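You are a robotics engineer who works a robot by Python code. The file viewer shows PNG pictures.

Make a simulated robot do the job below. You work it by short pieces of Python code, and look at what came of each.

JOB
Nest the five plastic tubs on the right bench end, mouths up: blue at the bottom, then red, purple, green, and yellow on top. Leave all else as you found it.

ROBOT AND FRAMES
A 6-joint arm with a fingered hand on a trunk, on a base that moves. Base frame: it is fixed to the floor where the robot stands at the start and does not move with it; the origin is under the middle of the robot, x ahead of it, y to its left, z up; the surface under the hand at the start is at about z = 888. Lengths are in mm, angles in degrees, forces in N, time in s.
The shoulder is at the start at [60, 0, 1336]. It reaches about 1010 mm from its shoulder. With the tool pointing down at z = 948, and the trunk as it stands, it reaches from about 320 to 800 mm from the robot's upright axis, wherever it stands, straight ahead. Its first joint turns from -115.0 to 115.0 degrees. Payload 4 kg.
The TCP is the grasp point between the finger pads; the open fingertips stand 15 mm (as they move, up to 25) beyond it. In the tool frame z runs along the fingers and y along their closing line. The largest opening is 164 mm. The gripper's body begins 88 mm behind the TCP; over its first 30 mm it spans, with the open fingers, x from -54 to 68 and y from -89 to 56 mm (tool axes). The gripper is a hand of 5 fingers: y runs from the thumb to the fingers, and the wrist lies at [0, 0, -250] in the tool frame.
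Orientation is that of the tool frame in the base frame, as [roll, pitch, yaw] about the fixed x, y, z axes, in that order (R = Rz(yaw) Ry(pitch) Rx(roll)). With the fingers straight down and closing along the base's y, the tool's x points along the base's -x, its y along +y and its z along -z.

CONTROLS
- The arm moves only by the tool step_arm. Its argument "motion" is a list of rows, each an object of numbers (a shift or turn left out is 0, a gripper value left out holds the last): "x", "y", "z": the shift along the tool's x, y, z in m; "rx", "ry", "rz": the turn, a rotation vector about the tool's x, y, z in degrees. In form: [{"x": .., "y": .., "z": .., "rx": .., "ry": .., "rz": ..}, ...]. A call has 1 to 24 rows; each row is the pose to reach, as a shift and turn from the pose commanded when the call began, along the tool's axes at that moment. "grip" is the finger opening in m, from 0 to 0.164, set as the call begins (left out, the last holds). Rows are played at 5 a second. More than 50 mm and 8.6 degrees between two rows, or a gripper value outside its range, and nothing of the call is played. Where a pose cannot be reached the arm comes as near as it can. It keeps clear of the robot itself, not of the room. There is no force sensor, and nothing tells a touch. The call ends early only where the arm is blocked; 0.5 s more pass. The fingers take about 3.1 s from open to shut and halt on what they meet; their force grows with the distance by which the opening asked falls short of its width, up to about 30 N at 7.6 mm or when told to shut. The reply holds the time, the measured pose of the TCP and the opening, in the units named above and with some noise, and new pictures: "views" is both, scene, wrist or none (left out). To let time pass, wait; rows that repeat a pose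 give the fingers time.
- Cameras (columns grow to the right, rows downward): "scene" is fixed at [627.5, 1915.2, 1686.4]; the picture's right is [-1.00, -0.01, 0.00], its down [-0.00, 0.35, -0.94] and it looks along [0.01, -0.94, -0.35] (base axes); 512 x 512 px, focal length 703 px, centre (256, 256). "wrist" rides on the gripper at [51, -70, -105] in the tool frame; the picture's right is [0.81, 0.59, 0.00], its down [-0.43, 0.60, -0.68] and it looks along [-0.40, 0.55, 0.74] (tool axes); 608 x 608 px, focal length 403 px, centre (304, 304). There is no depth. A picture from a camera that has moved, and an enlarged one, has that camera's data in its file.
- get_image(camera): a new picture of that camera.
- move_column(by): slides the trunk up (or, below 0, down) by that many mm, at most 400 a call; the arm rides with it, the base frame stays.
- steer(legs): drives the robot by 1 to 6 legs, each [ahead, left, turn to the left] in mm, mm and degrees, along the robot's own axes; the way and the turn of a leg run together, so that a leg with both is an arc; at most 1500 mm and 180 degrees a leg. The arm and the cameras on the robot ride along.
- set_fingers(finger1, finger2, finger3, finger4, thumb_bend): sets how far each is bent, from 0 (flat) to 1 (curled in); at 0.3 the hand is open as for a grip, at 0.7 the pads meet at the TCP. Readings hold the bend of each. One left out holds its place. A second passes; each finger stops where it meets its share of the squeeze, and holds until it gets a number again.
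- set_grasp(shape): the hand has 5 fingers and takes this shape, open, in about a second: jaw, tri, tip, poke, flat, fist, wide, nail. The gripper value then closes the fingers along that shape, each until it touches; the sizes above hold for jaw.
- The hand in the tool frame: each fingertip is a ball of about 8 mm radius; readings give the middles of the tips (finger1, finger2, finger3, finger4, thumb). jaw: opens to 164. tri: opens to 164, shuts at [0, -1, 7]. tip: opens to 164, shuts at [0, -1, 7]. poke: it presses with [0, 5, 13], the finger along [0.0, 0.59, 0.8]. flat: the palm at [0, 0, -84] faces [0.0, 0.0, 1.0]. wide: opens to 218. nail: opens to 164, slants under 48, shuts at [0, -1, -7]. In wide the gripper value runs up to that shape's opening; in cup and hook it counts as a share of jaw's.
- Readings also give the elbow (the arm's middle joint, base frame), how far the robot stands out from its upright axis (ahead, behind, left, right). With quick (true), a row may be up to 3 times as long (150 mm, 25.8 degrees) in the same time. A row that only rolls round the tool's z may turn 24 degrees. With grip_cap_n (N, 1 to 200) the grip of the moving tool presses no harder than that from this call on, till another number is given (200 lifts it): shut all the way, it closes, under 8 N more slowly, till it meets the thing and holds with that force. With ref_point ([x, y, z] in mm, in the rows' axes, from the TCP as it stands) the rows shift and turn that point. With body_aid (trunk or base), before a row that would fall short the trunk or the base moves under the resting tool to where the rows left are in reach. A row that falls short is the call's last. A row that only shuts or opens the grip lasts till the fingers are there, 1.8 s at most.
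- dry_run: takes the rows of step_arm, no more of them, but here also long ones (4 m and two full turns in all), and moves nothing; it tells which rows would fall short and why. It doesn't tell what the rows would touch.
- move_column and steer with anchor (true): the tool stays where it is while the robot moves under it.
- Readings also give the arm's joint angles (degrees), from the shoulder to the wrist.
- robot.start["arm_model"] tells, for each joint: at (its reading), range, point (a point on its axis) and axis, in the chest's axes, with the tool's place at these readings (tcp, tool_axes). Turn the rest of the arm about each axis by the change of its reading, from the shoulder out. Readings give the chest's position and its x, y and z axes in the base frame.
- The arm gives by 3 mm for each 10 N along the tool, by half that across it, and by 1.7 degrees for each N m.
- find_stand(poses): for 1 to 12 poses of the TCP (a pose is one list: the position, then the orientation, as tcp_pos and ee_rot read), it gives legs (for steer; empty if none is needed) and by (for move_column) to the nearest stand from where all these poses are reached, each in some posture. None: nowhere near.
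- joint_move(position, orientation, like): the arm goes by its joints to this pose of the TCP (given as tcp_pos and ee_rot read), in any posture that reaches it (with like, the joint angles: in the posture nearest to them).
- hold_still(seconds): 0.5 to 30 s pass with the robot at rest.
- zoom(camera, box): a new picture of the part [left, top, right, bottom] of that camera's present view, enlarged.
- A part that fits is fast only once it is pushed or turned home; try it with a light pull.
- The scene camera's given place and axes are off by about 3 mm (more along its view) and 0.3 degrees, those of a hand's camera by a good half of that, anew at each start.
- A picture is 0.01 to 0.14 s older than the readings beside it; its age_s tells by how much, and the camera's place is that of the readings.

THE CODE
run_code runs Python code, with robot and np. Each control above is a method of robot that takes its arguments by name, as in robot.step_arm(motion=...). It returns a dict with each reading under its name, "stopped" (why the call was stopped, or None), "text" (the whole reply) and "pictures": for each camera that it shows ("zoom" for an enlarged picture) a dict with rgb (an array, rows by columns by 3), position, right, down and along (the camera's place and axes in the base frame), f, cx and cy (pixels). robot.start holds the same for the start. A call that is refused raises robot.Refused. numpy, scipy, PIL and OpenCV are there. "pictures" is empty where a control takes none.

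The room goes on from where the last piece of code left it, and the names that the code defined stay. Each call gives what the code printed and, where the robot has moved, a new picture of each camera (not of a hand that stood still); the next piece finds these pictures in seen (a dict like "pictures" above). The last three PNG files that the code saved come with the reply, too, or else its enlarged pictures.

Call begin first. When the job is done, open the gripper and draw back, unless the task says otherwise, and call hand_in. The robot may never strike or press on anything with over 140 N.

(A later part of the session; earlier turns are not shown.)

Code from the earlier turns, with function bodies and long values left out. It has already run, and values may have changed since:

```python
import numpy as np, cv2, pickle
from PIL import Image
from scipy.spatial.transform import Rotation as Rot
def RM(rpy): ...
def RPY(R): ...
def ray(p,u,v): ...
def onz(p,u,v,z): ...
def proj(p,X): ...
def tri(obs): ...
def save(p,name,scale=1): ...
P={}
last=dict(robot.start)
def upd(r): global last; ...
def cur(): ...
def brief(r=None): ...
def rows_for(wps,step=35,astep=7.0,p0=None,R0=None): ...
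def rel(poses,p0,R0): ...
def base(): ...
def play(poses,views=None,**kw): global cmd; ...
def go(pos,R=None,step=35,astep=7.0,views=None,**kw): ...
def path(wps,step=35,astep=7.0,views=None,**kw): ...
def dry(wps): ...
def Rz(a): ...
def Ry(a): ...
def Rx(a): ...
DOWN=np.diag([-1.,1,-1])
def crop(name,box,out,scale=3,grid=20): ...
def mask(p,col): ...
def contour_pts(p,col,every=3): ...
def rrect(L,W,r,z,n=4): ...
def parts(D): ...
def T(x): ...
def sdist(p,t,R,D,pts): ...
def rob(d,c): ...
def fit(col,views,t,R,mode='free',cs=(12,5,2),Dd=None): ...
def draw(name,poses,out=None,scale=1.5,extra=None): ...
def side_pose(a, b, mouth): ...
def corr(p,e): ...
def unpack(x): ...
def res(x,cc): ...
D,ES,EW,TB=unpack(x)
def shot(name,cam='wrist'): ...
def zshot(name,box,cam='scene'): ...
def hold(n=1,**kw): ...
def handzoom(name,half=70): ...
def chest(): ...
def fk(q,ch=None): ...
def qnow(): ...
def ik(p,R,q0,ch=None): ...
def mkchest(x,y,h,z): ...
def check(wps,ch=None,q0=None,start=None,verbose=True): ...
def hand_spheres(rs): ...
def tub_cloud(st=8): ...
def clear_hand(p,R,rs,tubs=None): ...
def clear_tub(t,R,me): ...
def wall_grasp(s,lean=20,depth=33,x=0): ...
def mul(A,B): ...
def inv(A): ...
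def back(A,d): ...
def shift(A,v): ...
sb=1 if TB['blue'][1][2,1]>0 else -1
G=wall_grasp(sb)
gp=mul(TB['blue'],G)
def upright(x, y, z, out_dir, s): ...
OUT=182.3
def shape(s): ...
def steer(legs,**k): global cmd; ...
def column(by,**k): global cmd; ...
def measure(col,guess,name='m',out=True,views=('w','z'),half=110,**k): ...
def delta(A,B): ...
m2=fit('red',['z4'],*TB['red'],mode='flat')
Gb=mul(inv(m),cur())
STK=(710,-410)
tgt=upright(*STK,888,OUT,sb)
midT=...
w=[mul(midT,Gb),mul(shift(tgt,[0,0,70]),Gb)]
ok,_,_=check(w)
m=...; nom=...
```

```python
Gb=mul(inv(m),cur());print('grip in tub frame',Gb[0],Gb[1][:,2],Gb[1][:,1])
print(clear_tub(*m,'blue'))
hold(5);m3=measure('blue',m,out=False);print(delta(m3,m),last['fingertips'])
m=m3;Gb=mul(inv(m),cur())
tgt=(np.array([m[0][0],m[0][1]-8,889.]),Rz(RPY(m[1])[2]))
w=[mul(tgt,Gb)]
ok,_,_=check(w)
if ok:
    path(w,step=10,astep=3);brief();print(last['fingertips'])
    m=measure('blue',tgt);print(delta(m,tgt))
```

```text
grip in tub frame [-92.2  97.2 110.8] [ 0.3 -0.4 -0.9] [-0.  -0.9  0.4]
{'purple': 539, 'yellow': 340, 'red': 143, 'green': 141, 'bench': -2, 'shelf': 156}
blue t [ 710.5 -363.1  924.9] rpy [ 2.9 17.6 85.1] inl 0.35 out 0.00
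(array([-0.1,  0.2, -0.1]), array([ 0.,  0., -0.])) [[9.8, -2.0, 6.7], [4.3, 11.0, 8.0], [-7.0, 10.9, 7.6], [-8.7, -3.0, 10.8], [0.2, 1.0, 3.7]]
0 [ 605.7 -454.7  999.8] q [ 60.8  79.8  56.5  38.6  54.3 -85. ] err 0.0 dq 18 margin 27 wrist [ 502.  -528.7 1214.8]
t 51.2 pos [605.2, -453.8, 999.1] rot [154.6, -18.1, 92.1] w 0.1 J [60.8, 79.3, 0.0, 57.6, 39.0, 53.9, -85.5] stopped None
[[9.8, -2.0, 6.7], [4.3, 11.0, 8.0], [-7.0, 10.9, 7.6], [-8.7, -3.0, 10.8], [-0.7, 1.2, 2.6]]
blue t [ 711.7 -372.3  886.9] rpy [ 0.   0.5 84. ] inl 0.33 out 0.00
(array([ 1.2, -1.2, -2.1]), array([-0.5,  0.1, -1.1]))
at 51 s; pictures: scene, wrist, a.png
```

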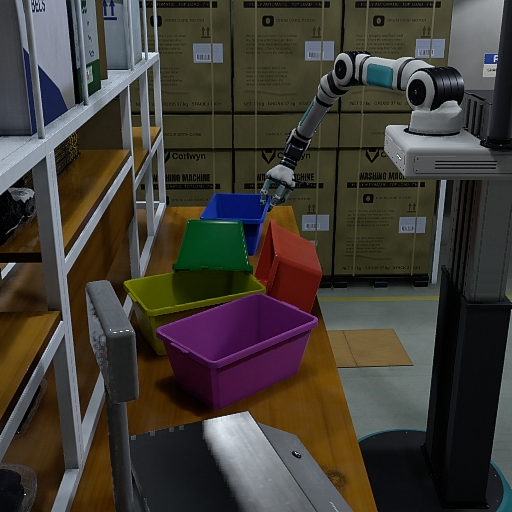

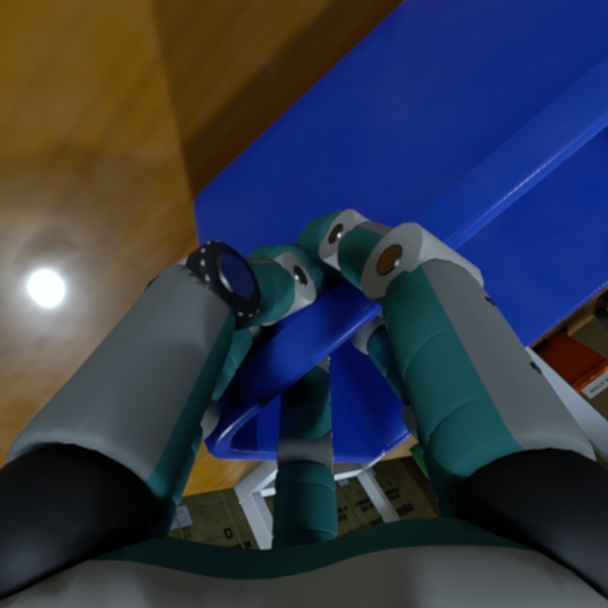

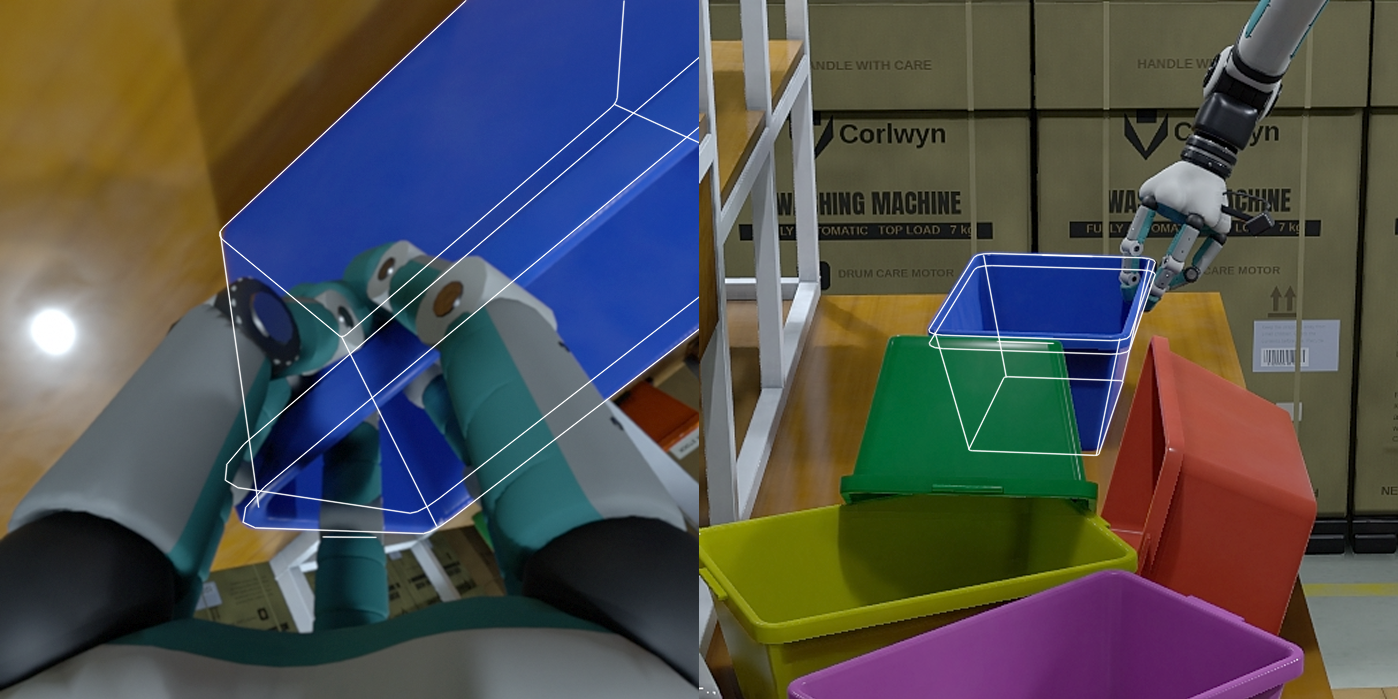

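```python
hold(6,grip=0.06);print(last['fingertips'])
p,R=base()
path([(p+np.array([-12,0,60]),R),(np.array([600,-440,1200.]),R)],step=20);brief()
shape('wide')
go([640,-400,1250],Rz(-54)@DOWN);brief()
m=measure('blue',(np.r_[m[0][:2],888],Rz(84)),mode='flat');TB['blue']=m
```

```text
[[35.8, -11.5, 6.5], [21.7, 31.5, 7.2], [-21.1, 31.2, 7.5], [-36.0, -10.6, 6.3], [0.0, -37.9, 6.8]]
t 57.1 pos [599.7, -438.6, 1198.1] rot [154.8, -18.1, 92.1] w 58.9 J [60.6, 52.7, 0.0, 76.3, 35.9, 60.1, -79.6] stopped None
t 60.1 pos [638.6, -399.0, 1249.4] rot [-180.0, -0.3, 125.9] w 217.0 J [44.4, 44.8, 0.0, 76.8, 0.1, 58.7, -80.5] stopped None
blue t [ 711.7 -374.6  888. ] rpy [ 0.  0. 85.] inl 0.68 out 0.00
at 60 s; pictures: scene, wrist, a.png
```

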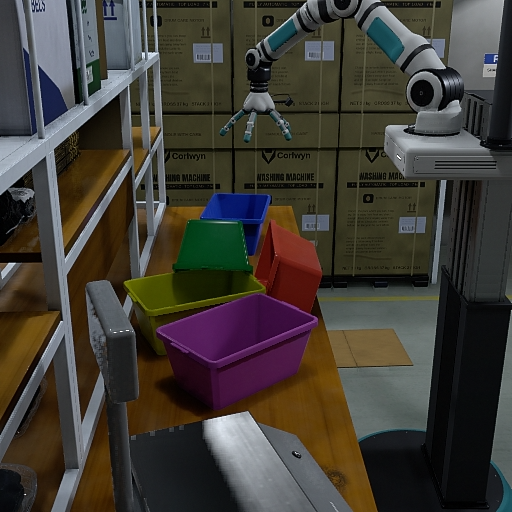

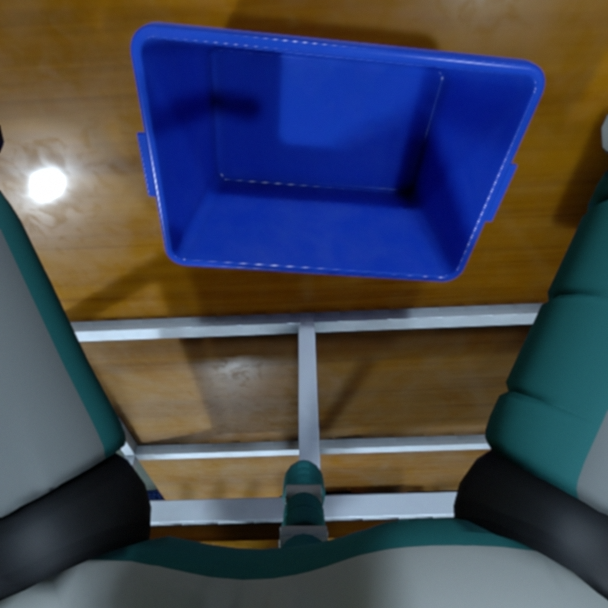

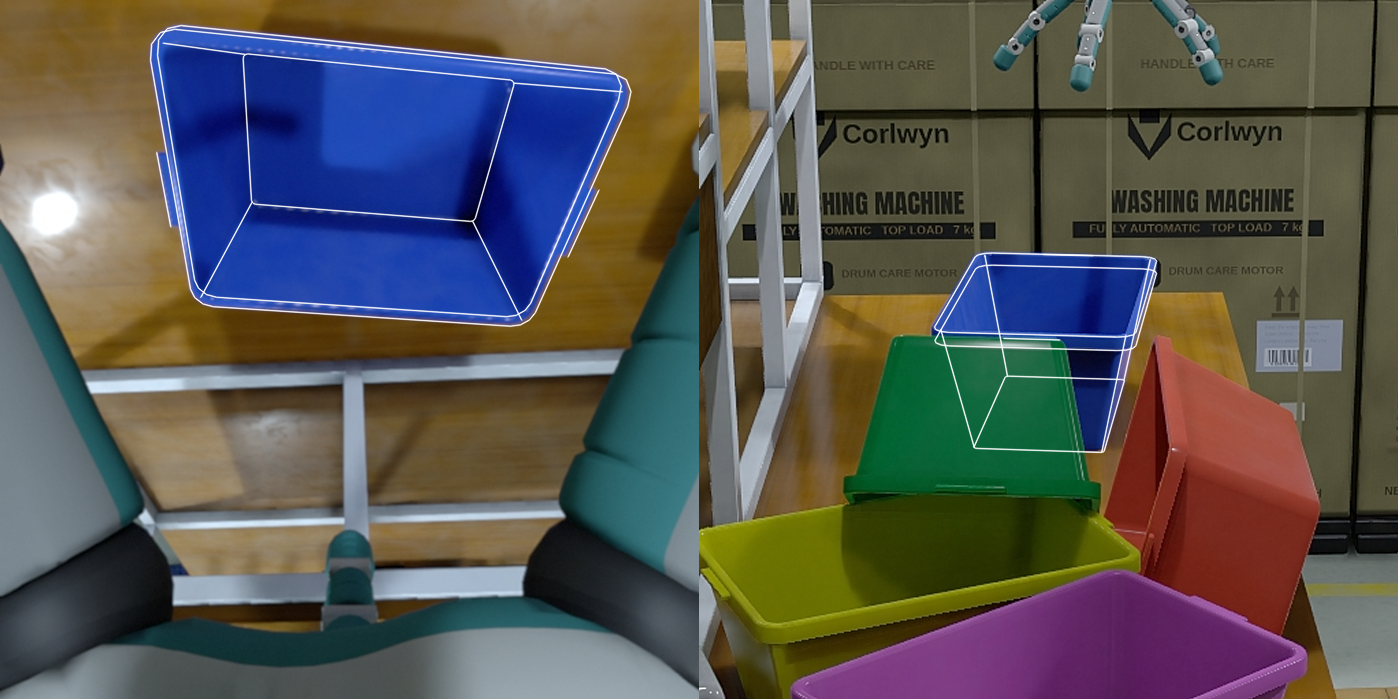

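```python
def inner_grasp(s,h=80):
    # thumb on the wall of side s; tips at height h above the base
    hw=66+27*h/135-8.2; r=2*hw/1.809
    z=np.array([0,0,-1.]);y=np.array([0,-s,0.])
    return (np.array([0,-s*(r-hw),h+7]),np.c_[np.cross(y,z),y,z]),2*r-16
Gi,op=inner_grasp(1);print(op)
gp=mul(TB['blue'],Gi);print(gp[0],RPY(gp[1]))
w=[shift(gp,[0,0,130]),gp]
ok,_,_=check(w)
if ok:
    go(*w[0],grip=0.11);hold(3);print(last['width'],last['fingertips'])
    go(*gp,step=20);brief()
    for o in (0.14,0.15,0.16):
        hold(4,grip=o);print(o,last['width'],last['bend'],last['fingertips'],last['tcp_pos'])
```

```text
147.18407960199005
[ 719.5 -375.3  975. ] [180.   0.  85.]
0 [ 719.5 -375.3 1105. ] q [ 38.1  65.9  60.4  -0.   53.6 -33.3] err 0.0 dq 10 margin 24 wrist [ 719.5 -375.2 1355. ]
1 [ 719.5 -375.3  975. ] q [ 38.2  83.   47.7  -0.   49.2 -33.3] err 0.0 dq 6 margin 30 wrist [ 719.5 -375.2 1225. ]
108.9 [[57.8, -19.4, 7.0], [37.3, 50.0, 7.0], [-36.2, 51.1, 6.4], [-58.9, -19.5, 6.9], [0.2, -63.4, 5.7]]
t 64.8 pos [718.2, -373.1, 972.2] rot [-179.9, -0.3, 85.0] w 109.2 J [38.2, 82.5, 0.0, 49.0, 0.4, 48.6, -33.5] stopped None
0.14 139.1 [0.36, 0.36, 0.36, 0.36, 0.36] [[73.7, -23.6, 7.0], [46.4, 63.0, 7.7], [-44.9, 62.0, 7.1], [-74.1, -25.3, 6.9], [0.6, -78.0, 7.0]] [718.0, -372.8, 972.7]
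0.15 150.5 [0.33, 0.33, 0.34, 0.33, 0.33] [[79.0, -26.3, 7.1], [48.6, 66.3, 6.2], [-48.7, 66.9, 6.9], [-78.9, -25.0, 7.4], [-1.3, -82.9, 7.7]] [718.9, -372.4, 972.9]
0.16 157.1 [0.31, 0.32, 0.33, 0.31, 0.32] [[84.2, -28.6, 7.3], [51.3, 68.1, 8.1], [-49.6, 67.2, 7.8], [-83.9, -26.6, 7.5], [0.2, -81.7, 7.3]] [717.8, -372.6, 973.4]
at 70 s; pictures: scene, wrist
```

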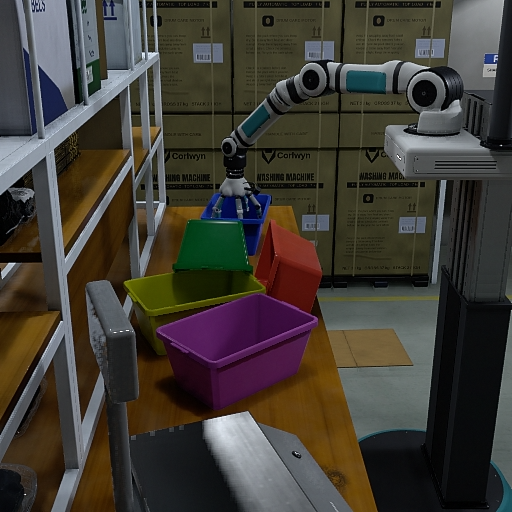

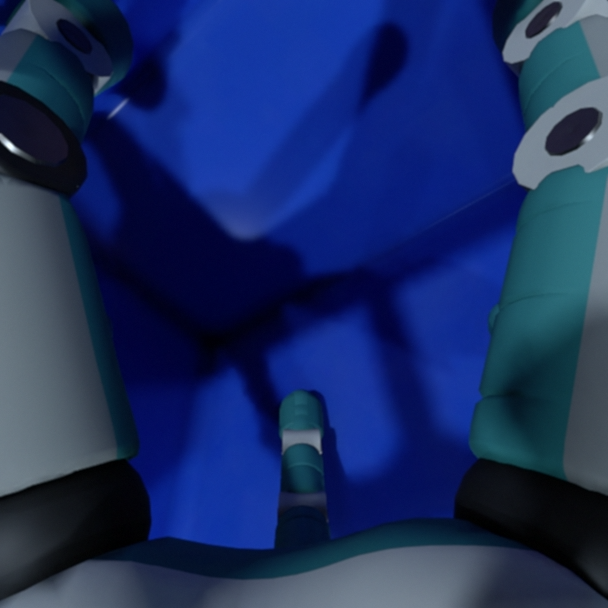

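```python
hold(4,grip=0.168);print(last['width'],last['bend'],last['fingertips'],last['tcp_pos'])
go(*shift(gp,[0,0,25]),step=8);brief();print(last['fingertips'])
nom=mul(cur(),inv(Gi));m=measure('blue',nom,views='z',half=70,mode='flatz');print(delta(m,nom))
hold(10);print(last['fingertips'])
m=measure('blue',nom,views='z',half=70,mode='flatz');print(delta(m,nom))
```

```text
161.9 [0.29, 0.3, 0.3, 0.29, 0.31] [[87.3, -27.9, 6.2], [54.1, 73.1, 6.5], [-53.6, 72.0, 4.0], [-86.5, -28.5, 5.4], [0.1, -79.9, 9.5]] [719.5, -372.8, 977.9]
t 76.4 pos [718.7, -372.7, 998.4] rot [-179.9, -0.2, 85.1] w 161.9 J [38.3, 78.7, 0.0, 52.4, 0.4, 48.9, -33.6] stopped None
[[87.3, -27.9, 6.2], [53.2, 73.6, 4.7], [-52.7, 73.4, 4.9], [-86.5, -28.5, 5.4], [-1.0, -77.8, 9.6]]
blue t [ 715.4 -323.6  925.9] rpy [ 0.1 -0.2 85.6] inl 0.17 out 0.00
(array([ 4.6, 48.2, 14.5]), array([ 0. , -0. ,  0.5]))
[[87.3, -27.9, 6.2], [50.2, 73.8, 7.1], [-52.2, 71.5, 9.5], [-86.5, -28.5, 5.4], [0.0, -78.6, 8.9]]
blue t [ 714.7 -177.1  967.2] rpy [ 0.1 -0.2 87.2] inl 0.11 out 0.00
(array([  3.9, 194.7,  55.8]), array([0. , 0. , 2.1]))
at 79 s; pictures: scene, wrist, a.png
```

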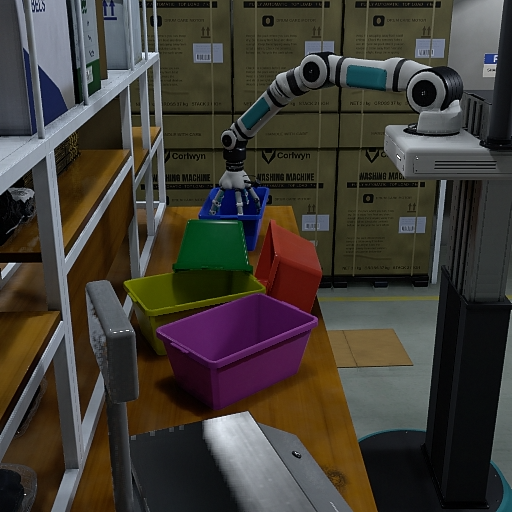

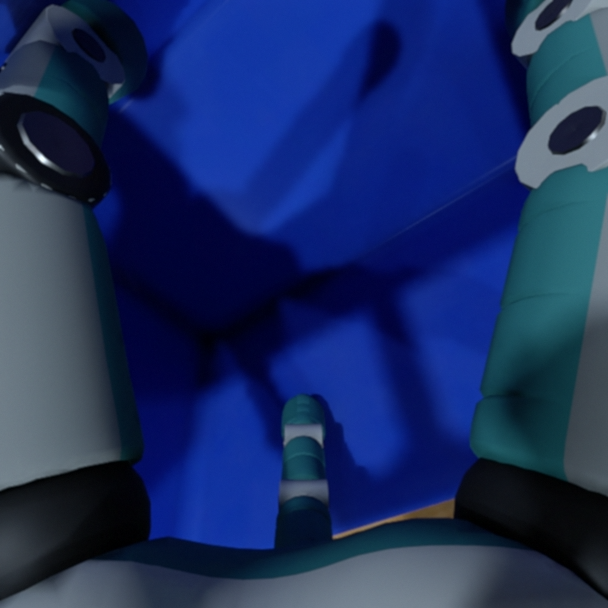

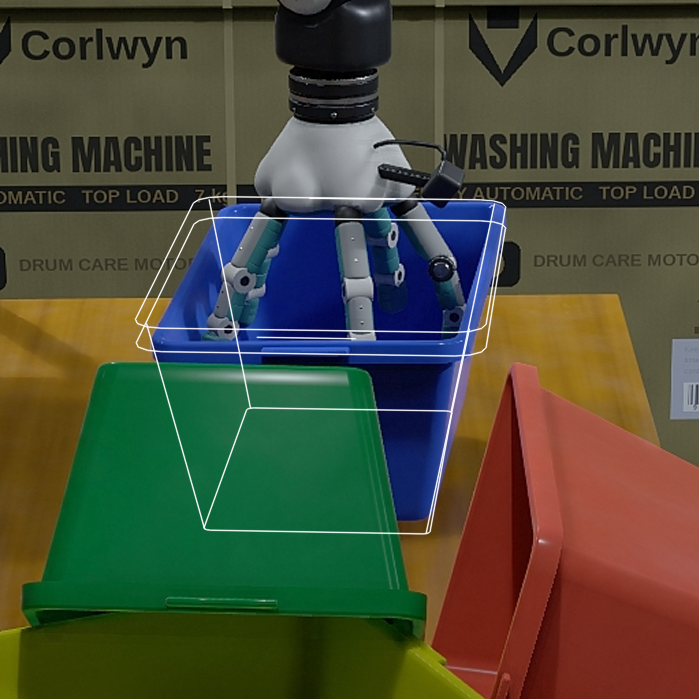

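```python
ims=[]
for i in range(3):
    zshot('t%d'%i,[170,140,310,280]);ims.append(draw('t%d'%i,[nom],None,1.0));hold(10);print(last['time_s'],last['fingertips'])
save(np.hstack(ims),'a.png')
shot('w7');draw('w7',[nom],'b.png',1);
```

```text
81.6 [[87.3, -27.9, 6.2], [51.8, 73.0, 7.6], [-51.7, 72.5, 7.1], [-86.5, -28.5, 5.4], [0.1, -87.2, 6.8]]
84.1 [[87.3, -27.9, 6.2], [54.4, 75.4, 6.6], [-54.4, 72.4, 7.7], [-86.5, -28.5, 5.4], [0.1, -87.2, 6.8]]
86.6 [[87.3, -27.9, 6.2], [53.0, 74.0, 5.9], [-53.7, 73.3, 6.5], [-86.5, -28.5, 5.4], [0.0, -88.9, 6.7]]
at 87 s; pictures: scene, wrist, a.png, b.png
```

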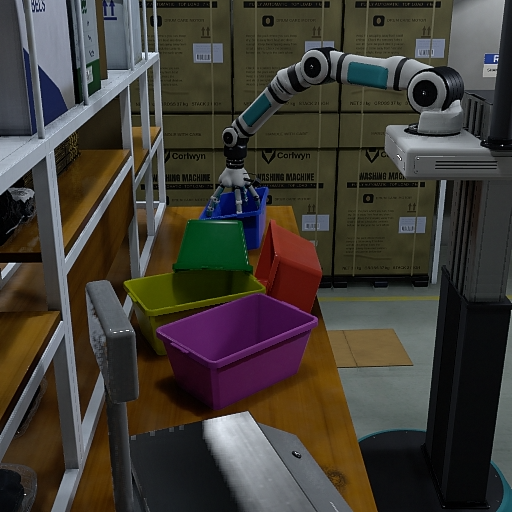

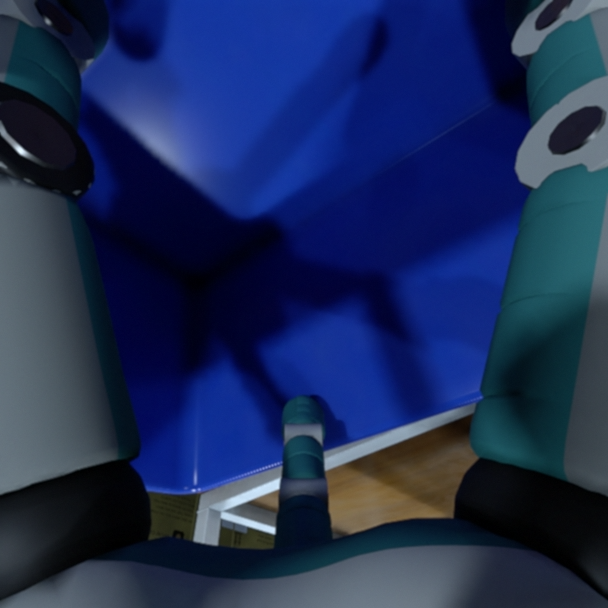

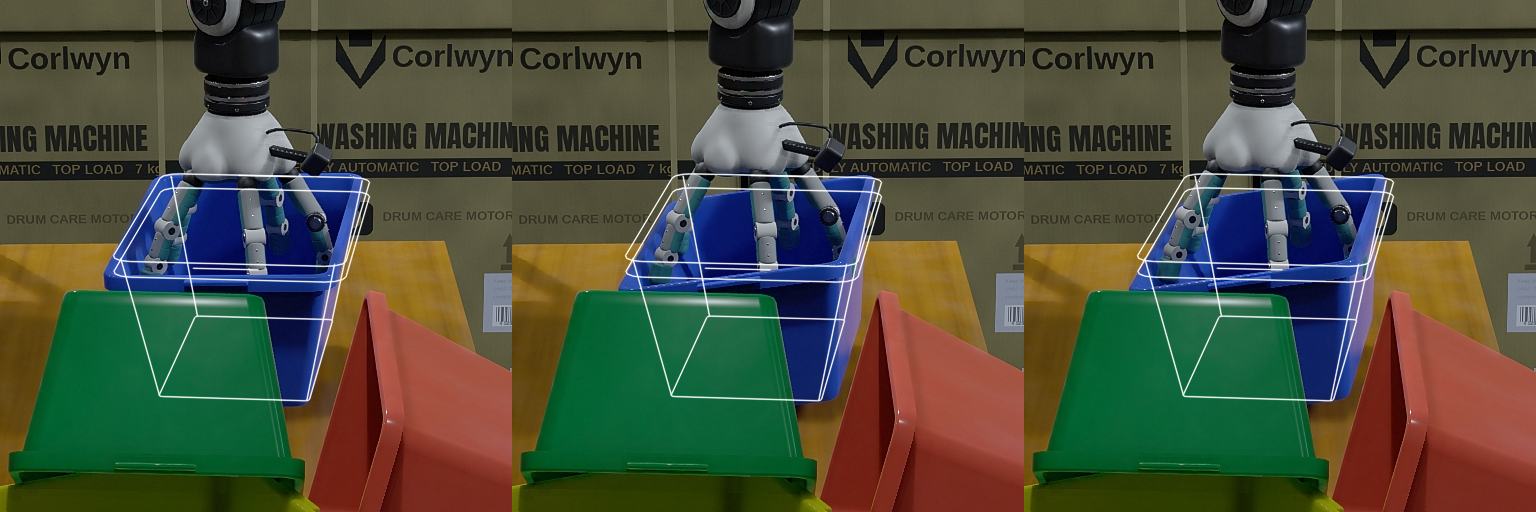

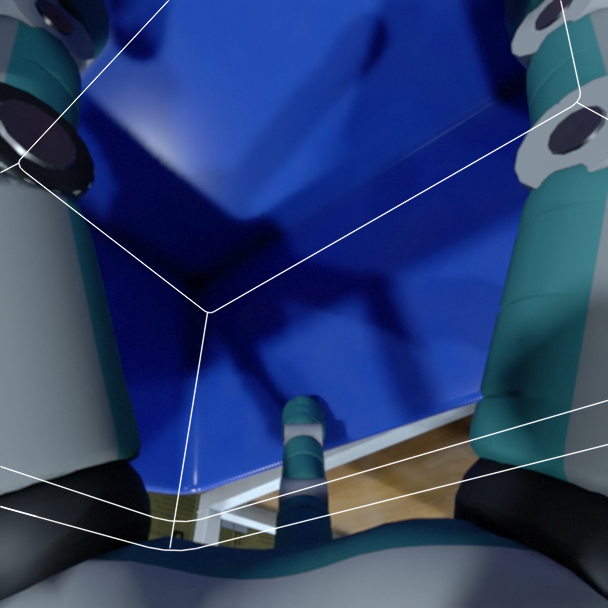

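```python
go(*shift(gp,[0,0,14]),step=5)
hold(4,grip=0.155);hold(4,grip=0.11)
go(*shift(gp,[0,0,170]),step=25)
go([640,-400,1250],Rz(-54)@DOWN,grip=0.218);hold(4);brief()
m=measure('blue',TB['blue'],mode='flat');TB['blue']=m
```

```text
!! deviation 18.5 2.7 time_s: 87.7
tcp_pos: [722.6, -375.0, 1007.2]
ee_rot: [177.3, 0.5, 85.1]
width: 165.9
shape: wide
bend: [0.29, 0.29, 0.3, 0.29, 0.29]
fingertips: [[87.3, -27.9, 6.2], [53.5, 73.5, 5.9], [-53.8, 72.2, 6.2], [-86.5, -28.5, 5.4], [0.0, -88.9, 6.7]]
joint angles: [38.5, 77.4, 0.0, 54.3, 1.6, 45.9, -34.8]
elbow: [454.8, -170.6, 1493.2]
joints allow a turn about the tool's z of: [200.0, -140.0]
trunk travel left (down, up): [-984.0, 6.0]
robot x, y, heading: [120.7, 51.4, 0.0]
stands out: [693.0, 338.0, 316.0, 521.0]
chest position: [118.1, 52.6, 1457.0]
chest axes: [[1.0, -0.0017, 0.0013], [0.0017,
!! deviation 19.2 2.9 time_s: 89.0
tcp_pos: [719.0, -373.3, 988.4]
ee_rot: [-179.9, -0.3, 84.9]
width: 144.9
shape: wide
bend: [0.33, 0.33, 0.33, 0.33, 0.35]
fingertips: [[79.2, -25.9, 7.2], [50.0, 67.9, 7.4], [-48.7, 68.3, 7.3], [-79.8, -26.6, 6.6], [0.0, -85.6, 6.5]]
joint angles: [38.3, 80.2, 0.0, 51.1, 0.4, 48.7, -33.6]
elbow: [459.1, -167.6, 1478.4]
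joints allow a turn about the tool's z of: [200.0, -140.0]
trunk travel left (down, up): [-984.0, 6.0]
robot x, y, heading: [120.8, 51.3, 0.0]
stands out: [686.0, 338.0, 316.0, 514.0]
chest position: [121.8, 48.1, 1455.5]
chest axes: [[1.0, -0.0018, -0.0019], [0.00
t 96.3 pos [639.6, -399.3, 1248.1] rot [-179.9, 0.3, 126.1] w 215.7 J [44.3, 44.7, 0.0, 76.9, -0.1, 58.2, -80.4] stopped None
blue t [ 711.3 -375.4  888. ] rpy [ 0.   0.  85.2] inl 0.78 out 0.00
at 96 s; pictures: scene, wrist, a.png
```

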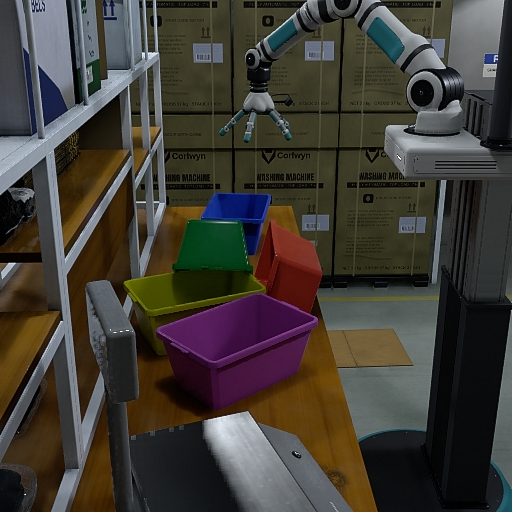

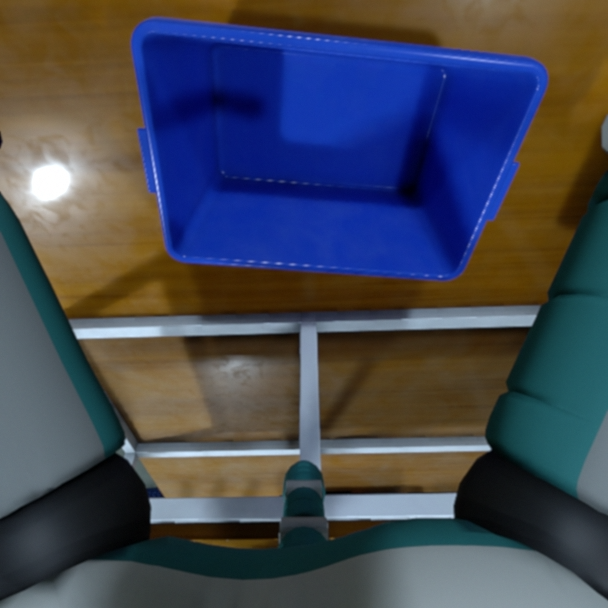

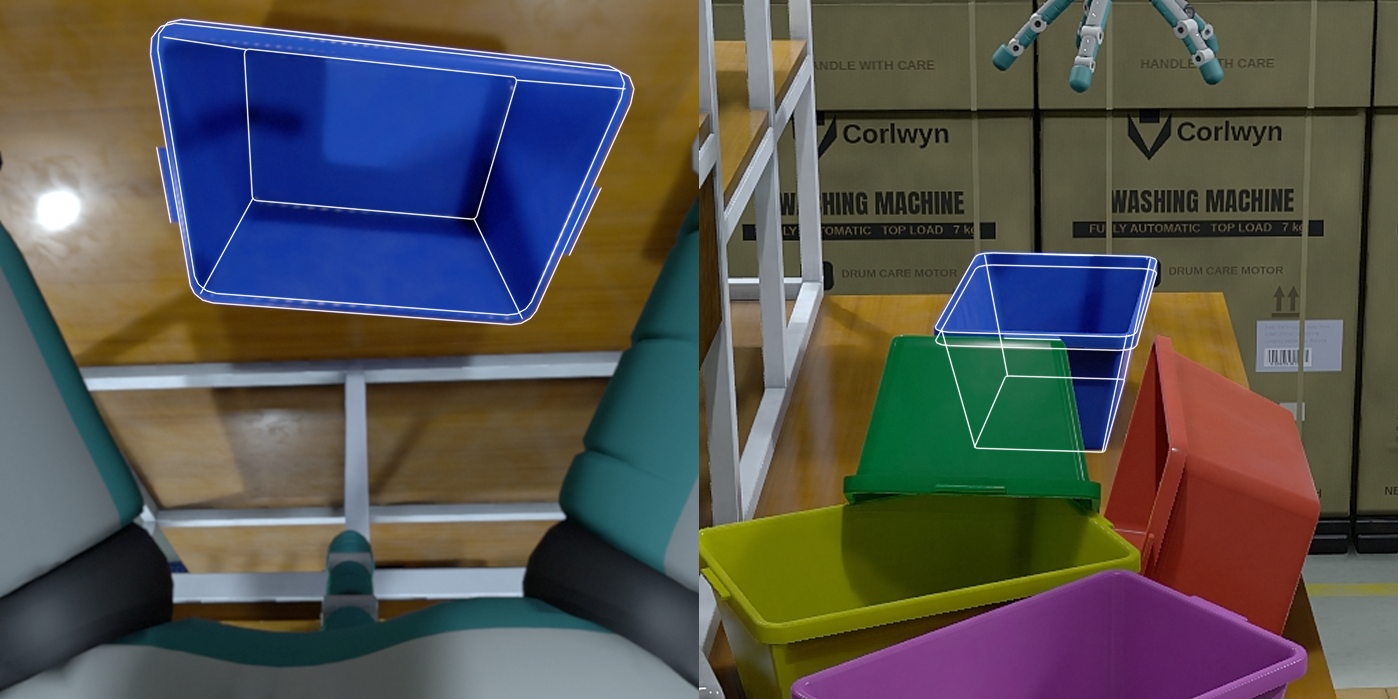

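```python
_cp=contour_pts
def stamp(p):
    p['hand']=(cur(),[float(np.hypot(f[0],f[1])) for f in last['fingertips']]);return p
def shot(name,cam='wrist'):
    P[name]=stamp(corr(robot.get_image(camera=cam)['pictures'][cam],EW if cam=='wrist' else ES)); return P[name]
def zshot(name,box,cam='scene'):
    P[name]=stamp(corr(robot.zoom(camera=cam,box=box)['pictures']['zoom'],EW if cam=='wrist' else ES)); return P[name]
def contour_pts(p,col,every=3):
    pts=_cp(p,col,every)
    if len(pts)==0: return pts
    keep=np.ones(len(pts),bool)
    if 'hand' in p:
        (hp,hR),rs=p['hand'];S=hand_spheres(rs)[:-1];X=S[:,:3]@hR.T+hp
        d=np.array([ray(p,*q) for q in pts]);V=X-p['position'];al=d@V.T
        dist=np.sqrt(np.maximum((V**2).sum(1)[None]-al**2,0))
        keep&=~((dist<S[:,3][None]+6)&(al>0)).any(1)
    return pts[keep]
def tube(name,col):
    return contour_pts(P[name],col)
G=wall_grasp(1,lean=12,depth=33);gp=mul(TB['blue'],G)
w=[back(gp,110),gp]
ok,_,_=check(w)
if ok:
    shape('tri')
    path([shift(back(gp,110),[0,0,60]),back(gp,110)],grip=0.06);hold(3)
    go(*gp,step=20);brief()
    hold(10,grip=0.0,grip_cap_n=14);brief();print(last['bend'],last['fingertips'])
    go(*shift(gp,[0,0,40]),step=10);brief();print(last['fingertips'])
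    nom=mul(cur(),inv(G));m=measure('blue',nom,half=80);print(delta(m,nom),mul(inv(m),cur())[0])
    for i in range(2):
        hold(12);print(last['fingertips']);m=measure('blue',m,half=80);print(delta(m,nom),mul(inv(m),cur())[0])
```

```text
0 [ 578.1 -364.1 1097.5] q [  53.5   46.7  106.    57.6   20.6 -102.2] err 0.0 dq 23 margin 31 wrist [ 479.6 -355.8 1327.1]
1 [ 621.5 -367.8  996.5] q [  50.    63.2   92.7   66.8   17.8 -108.6] err 0.0 dq 8 margin 47 wrist [ 523.  -359.4 1226.1]
t 102.0 pos [622.1, -367.8, 996.9] rot [156.6, 0.1, 85.4] w 59.3 J [49.9, 63.1, 0.0, 93.0, 67.7, 17.6, -109.7] stopped None
t 106.1 pos [621.7, -367.8, 996.8] rot [156.6, 0.2, 85.4] w 0.0 J [49.9, 63.1, 0.0, 93.0, 68.0, 17.5, -110.0] stopped None
[0.17, 0.69, 0.69, 0.17, 0.7] [[100.2, -32.1, 0.0], [7.1, 6.1, 6.3], [-5.2, 5.0, 8.3], [-99.7, -32.9, 0.3], [0.3, -7.2, 5.9]]
t 107.5 pos [621.2, -368.3, 1035.4] rot [156.9, 0.1, 85.3] w 0.0 J [50.0, 57.6, 0.0, 96.3, 61.2, 18.6, -103.0] stopped None
[[100.2, -32.1, 0.0], [6.2, 6.7, 7.1], [-5.2, 5.0, 8.3], [-99.7, -32.9, 0.3], [0.3, -7.2, 5.9]]
blue t [ 681.4 -370.1  914.9] rpy [14.2 -0.5 80.5] inl 0.60 out 0.00
(array([-29.3,   5.7, -11.7]), array([ 2.3, 13.8, -4.7])) [ -7.   87.4 102.2]
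[[100.2, -32.1, 0.0], [6.2, 6.7, 7.1], [-5.2, 5.0, 8.3], [-99.7, -32.9, 0.3], [0.3, -7.2, 5.9]]
blue t [ 682.3 -371.5  914.4] rpy [14.  -0.4 80. ] inl 0.60 out 0.00
(array([-28.4,   4.4, -12.2]), array([ 2.2, 13.7, -5.2])) [ -6.9  88.3 102.7]
[[100.2, -32.1, 0.0], [6.2, 6.7, 7.1], [-5.2, 5.0, 8.3], [-99.7, -32.9, 0.3], [0.3, -7.2, 5.9]]
blue t [ 681.5 -371.4  914.1] rpy [14.3 -0.4 80.2] inl 0.60 out 0.00
(array([-29.2,   4.5, -12.5]), array([ 2.3, 13.9, -5.1])) [ -6.6  88.1 102.8]
at 113 s; pictures: scene, wrist, a.png
```

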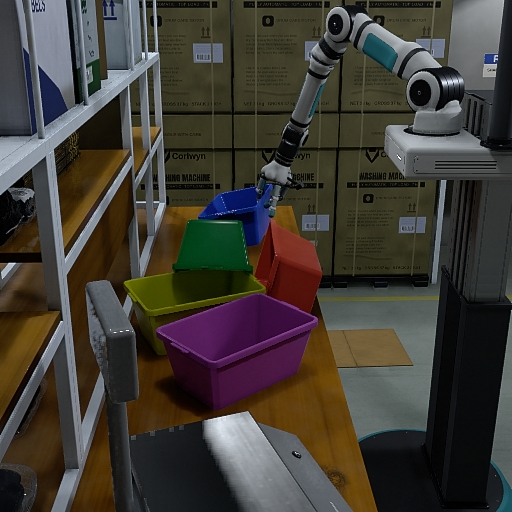

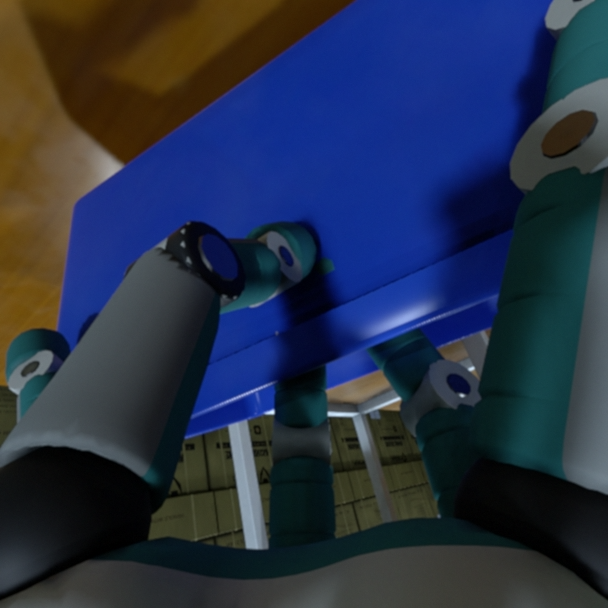

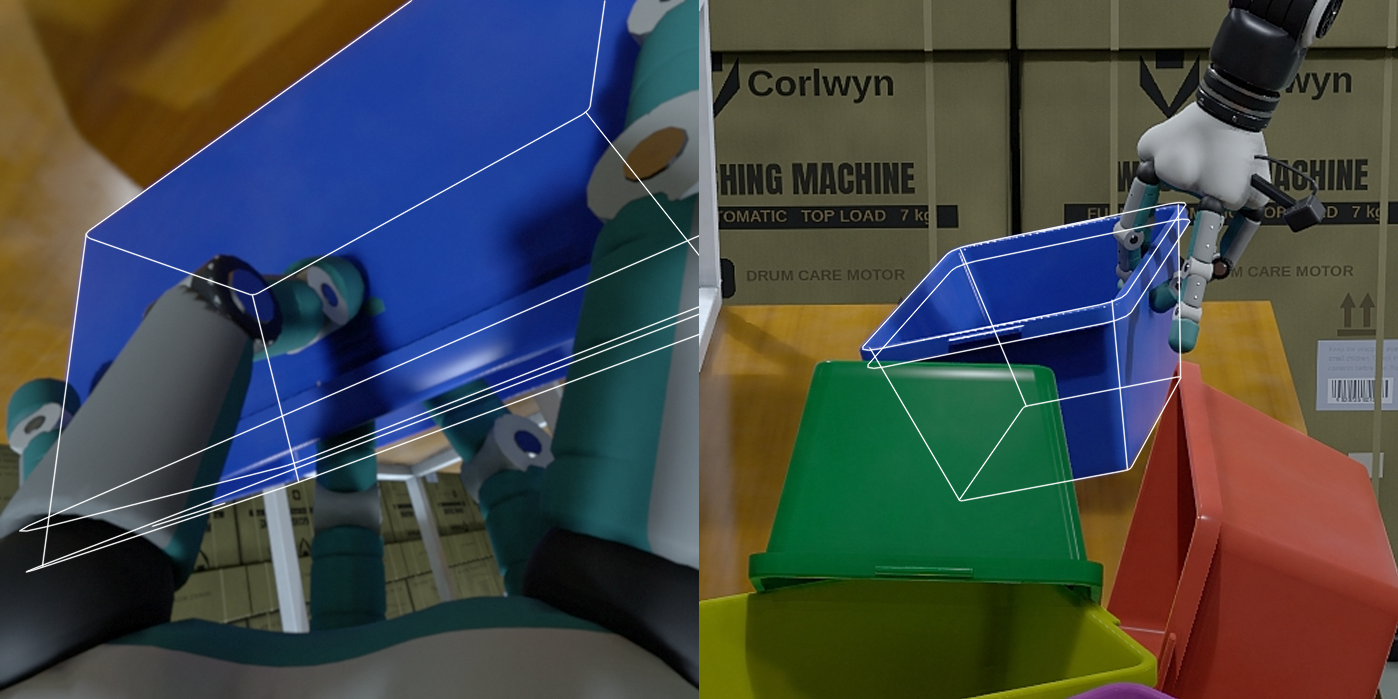

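```python
Gb=mul(inv(m),cur());print(Gb[0],Gb[1][:,2],Gb[1][:,0])
tgt=upright(715,-440,888,182.3,1)
w=[mul(shift(tgt,[0,30,45]),Gb),mul(shift(tgt,[0,-40,45]),Gb),mul(shift(tgt,[0,0,25]),Gb)]
ok,_,_=check(w)
if ok:
    path(w,step=15,astep=3);brief();print(last['fingertips'])
    nom=mul(cur(),inv(Gb));m=measure('blue',nom,half=80);print(delta(m,nom),mul(inv(m),cur())[0])
```

```text
[ -6.6  88.1 102.8] [ 0.  -0.6 -0.8] [ 1.   0.1 -0. ]
0 [ 627.3 -420.1 1035.8] q [  58.4   64.8   86.3   75.    34.1 -132.7] err 0.0 dq 19 margin 39 wrist [ 476.2 -432.8 1234.5]
1 [ 627.3 -490.1 1035.8] q [  61.7   71.5   70.6   61.8   39.2 -119.8] err 0.0 dq 8 margin 42 wrist [ 476.2 -502.8 1234.5]
2 [ 627.3 -450.1 1015.8] q [  59.9   70.2   78.    70.1   35.7 -128.3] err 0.0 dq 9 margin 44 wrist [ 476.2 -462.8 1214.5]
t 116.0 pos [625.9, -449.9, 1014.3] rot [142.7, 2.0, 97.2] w 0.0 J [60.0, 70.0, 0.0, 78.5, 70.7, 35.6, -129.3] stopped None
[[100.2, -32.1, 0.0], [6.2, 6.7, 7.1], [-5.2, 5.0, 8.3], [-99.7, -32.9, 0.3], [0.7, -7.7, 7.1]]
blue t [ 718.7 -445.4  908.1] rpy [ 0.4  0.7 92.3] inl 0.72 out 0.00
(array([ 5. , -5.2, -3.4]), array([-0.4,  0.4, -0. ])) [ -2.   93.7 105.5]
at 116 s; pictures: scene, wrist, a.png
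```

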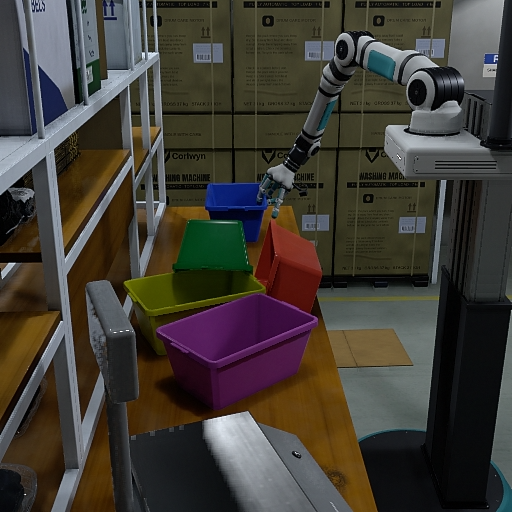

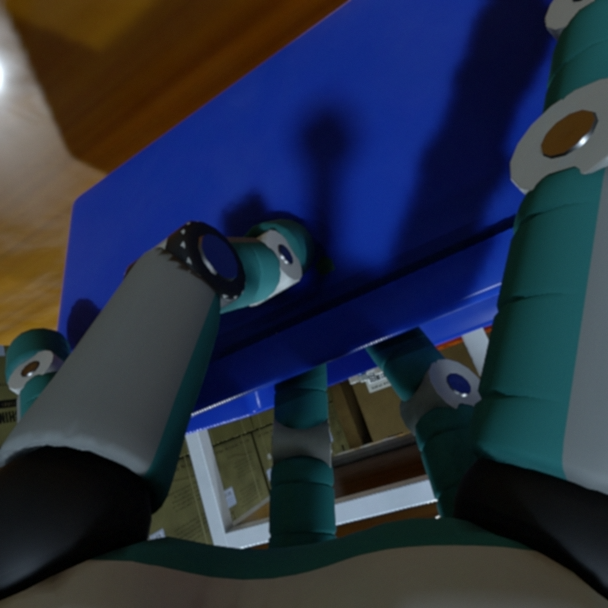

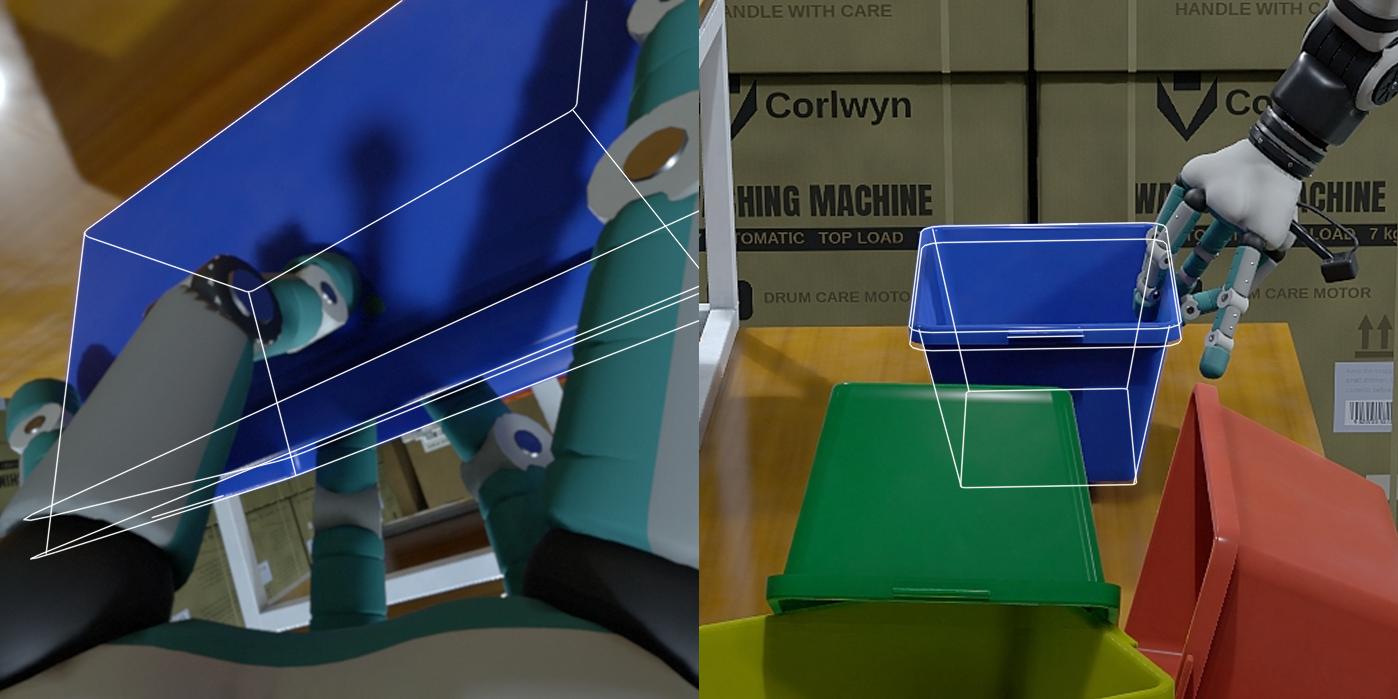

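```python
p,R=base()
go(p-[0,0,22],R,step=6);brief()
shot('inhand_blue');zshot('inhand_blue_z',[150,130,320,300]);held=cur();heldtips=last['fingertips']
hold(6,grip=0.05);print(last['fingertips'])
p,R=base()
path([(p+np.array([-25,0,60]),R),(np.array([580,-440,1180.]),R)],step=20);brief()
shape('wide')
go([640,-445,1250],Rz(-54)@DOWN);brief()
m=measure('blue',tgt,mode='flat',half=80);TB['blue']=m
Gtrue=mul(inv(m),held);print(Gtrue[0],np.round(Gtrue[1],3).tolist())
print(np.array(heldtips)@Gtrue[1].T+Gtrue[0])
draw('inhand_blue',[m],'b.png');
```

```text
t 117.0 pos [628.7, -451.5, 994.6] rot [142.6, 2.0, 97.3] w 0.0 J [60.0, 73.2, 0.0, 75.8, 71.4, 35.5, -130.1] stopped None
[[111.1, -35.7, -8.8], [19.0, 27.8, 6.6], [-18.6, 26.6, 6.5], [-113.1, -36.5, -11.0], [-0.3, -32.8, 6.5]]
t 122.4 pos [578.4, -439.5, 1180.4] rot [142.6, 2.0, 97.3] w 50.4 J [63.6, 45.6, 0.0, 96.5, 61.2, 40.1, -121.0] stopped None
t 125.5 pos [638.5, -445.2, 1251.3] rot [-179.8, 0.2, 126.0] w 217.3 J [47.0, 49.8, 0.0, 67.6, -0.3, 62.3, -83.1] stopped None
blue t [ 719.8 -448.9  888. ] rpy [ 0.   0.  92.7] inl 0.71 out 0.01
[  1.6  91.1 106.6] [[0.996, 0.085, 0.022], [0.081, -0.79, -0.608], [-0.035, 0.607, -0.794]]
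[[  98.7  124.6   83.6]
 [   8.6   82.   104.8]
 [  -2.9   81.7  103.2]
 [-100.5  108.8   89.9]
 [   1.8   92.9   96.3]]
at 125 s; pictures: scene, wrist, a.png, b.png
```

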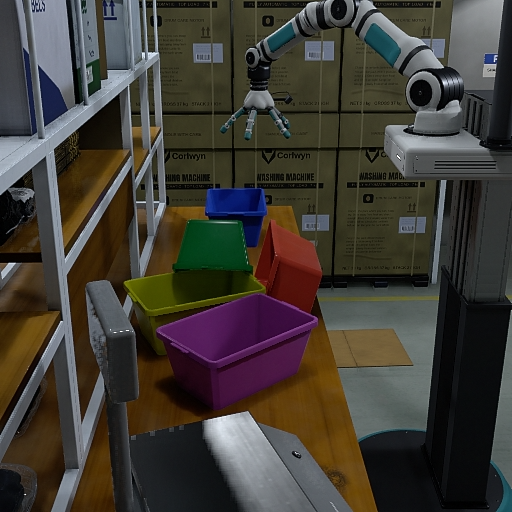

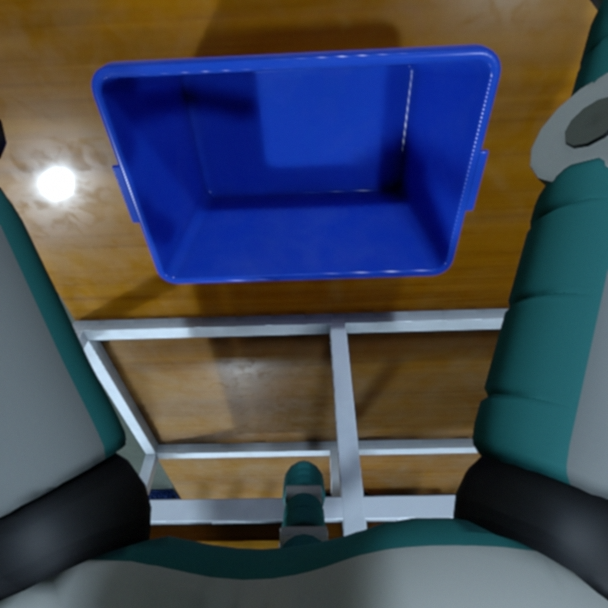

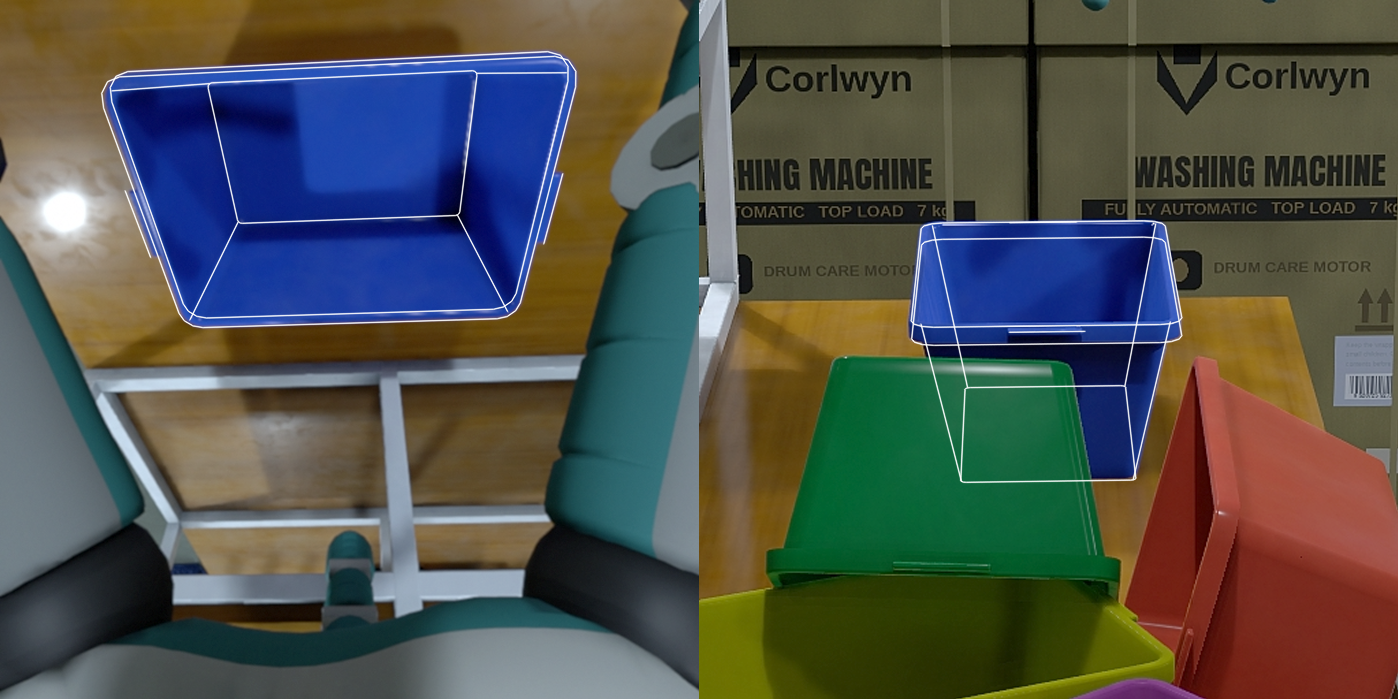

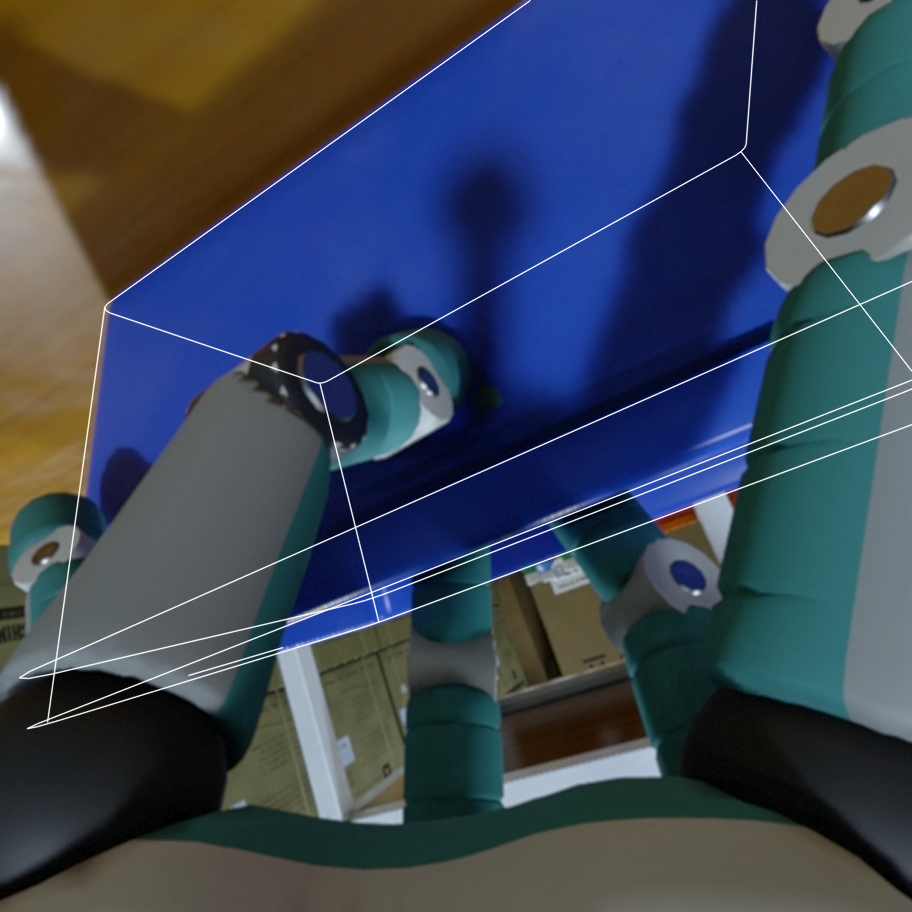

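```python
go([640,-50,1300],Rz(-20)@DOWN,step=45);shot('w8')
go([720,130,1320],Rz(30)@DOWN,step=45);shot('w9');brief()
zshot('z5',[110,170,340,400])
for c,vs,md in (('red',['w8','w9','z5'],'flat'),('green',['w8','w9','z5'],'free'),('yellow',['w8','w9','z5'],'flat')):
    n=fit(c,vs,*TB[c],mode=md,cs=(4,2));print(delta(n,TB[c]));TB[c]=n
draw('w8',TB.values(),'a.png');draw('w9',TB.values(),'b.png');
```

```text
t 130.5 pos [715.8, 129.9, 1316.3] rot [-179.8, -0.1, -149.9] w 217.3 J [-8.6, 24.7, 0.0, 99.1, -0.4, 56.0, -111.4] stopped None
red t [494.3 124.4 955.4] rpy [74.9  0.2 91.8] inl 0.56 out 0.00
(array([-0.7, -1.7,  0. ]), array([-0. , -0. ,  0.1]))
green t [ 753.3   72.1 1083.3] rpy [177.3 -30.9  92.1] inl 0.43 out 0.00
(array([ 0.5, -0.7, -1.2]), array([0. , 0.5, 0.3]))
yellow t [792.7 323.  889.4] rpy [-0.  -0.1 26.7] inl 0.35 out 0.00
(array([-1.8, -0.2,  0. ]), array([-0. ,  0. ,  0.2]))
at 131 s; pictures: scene, wrist, a.png, b.png
```

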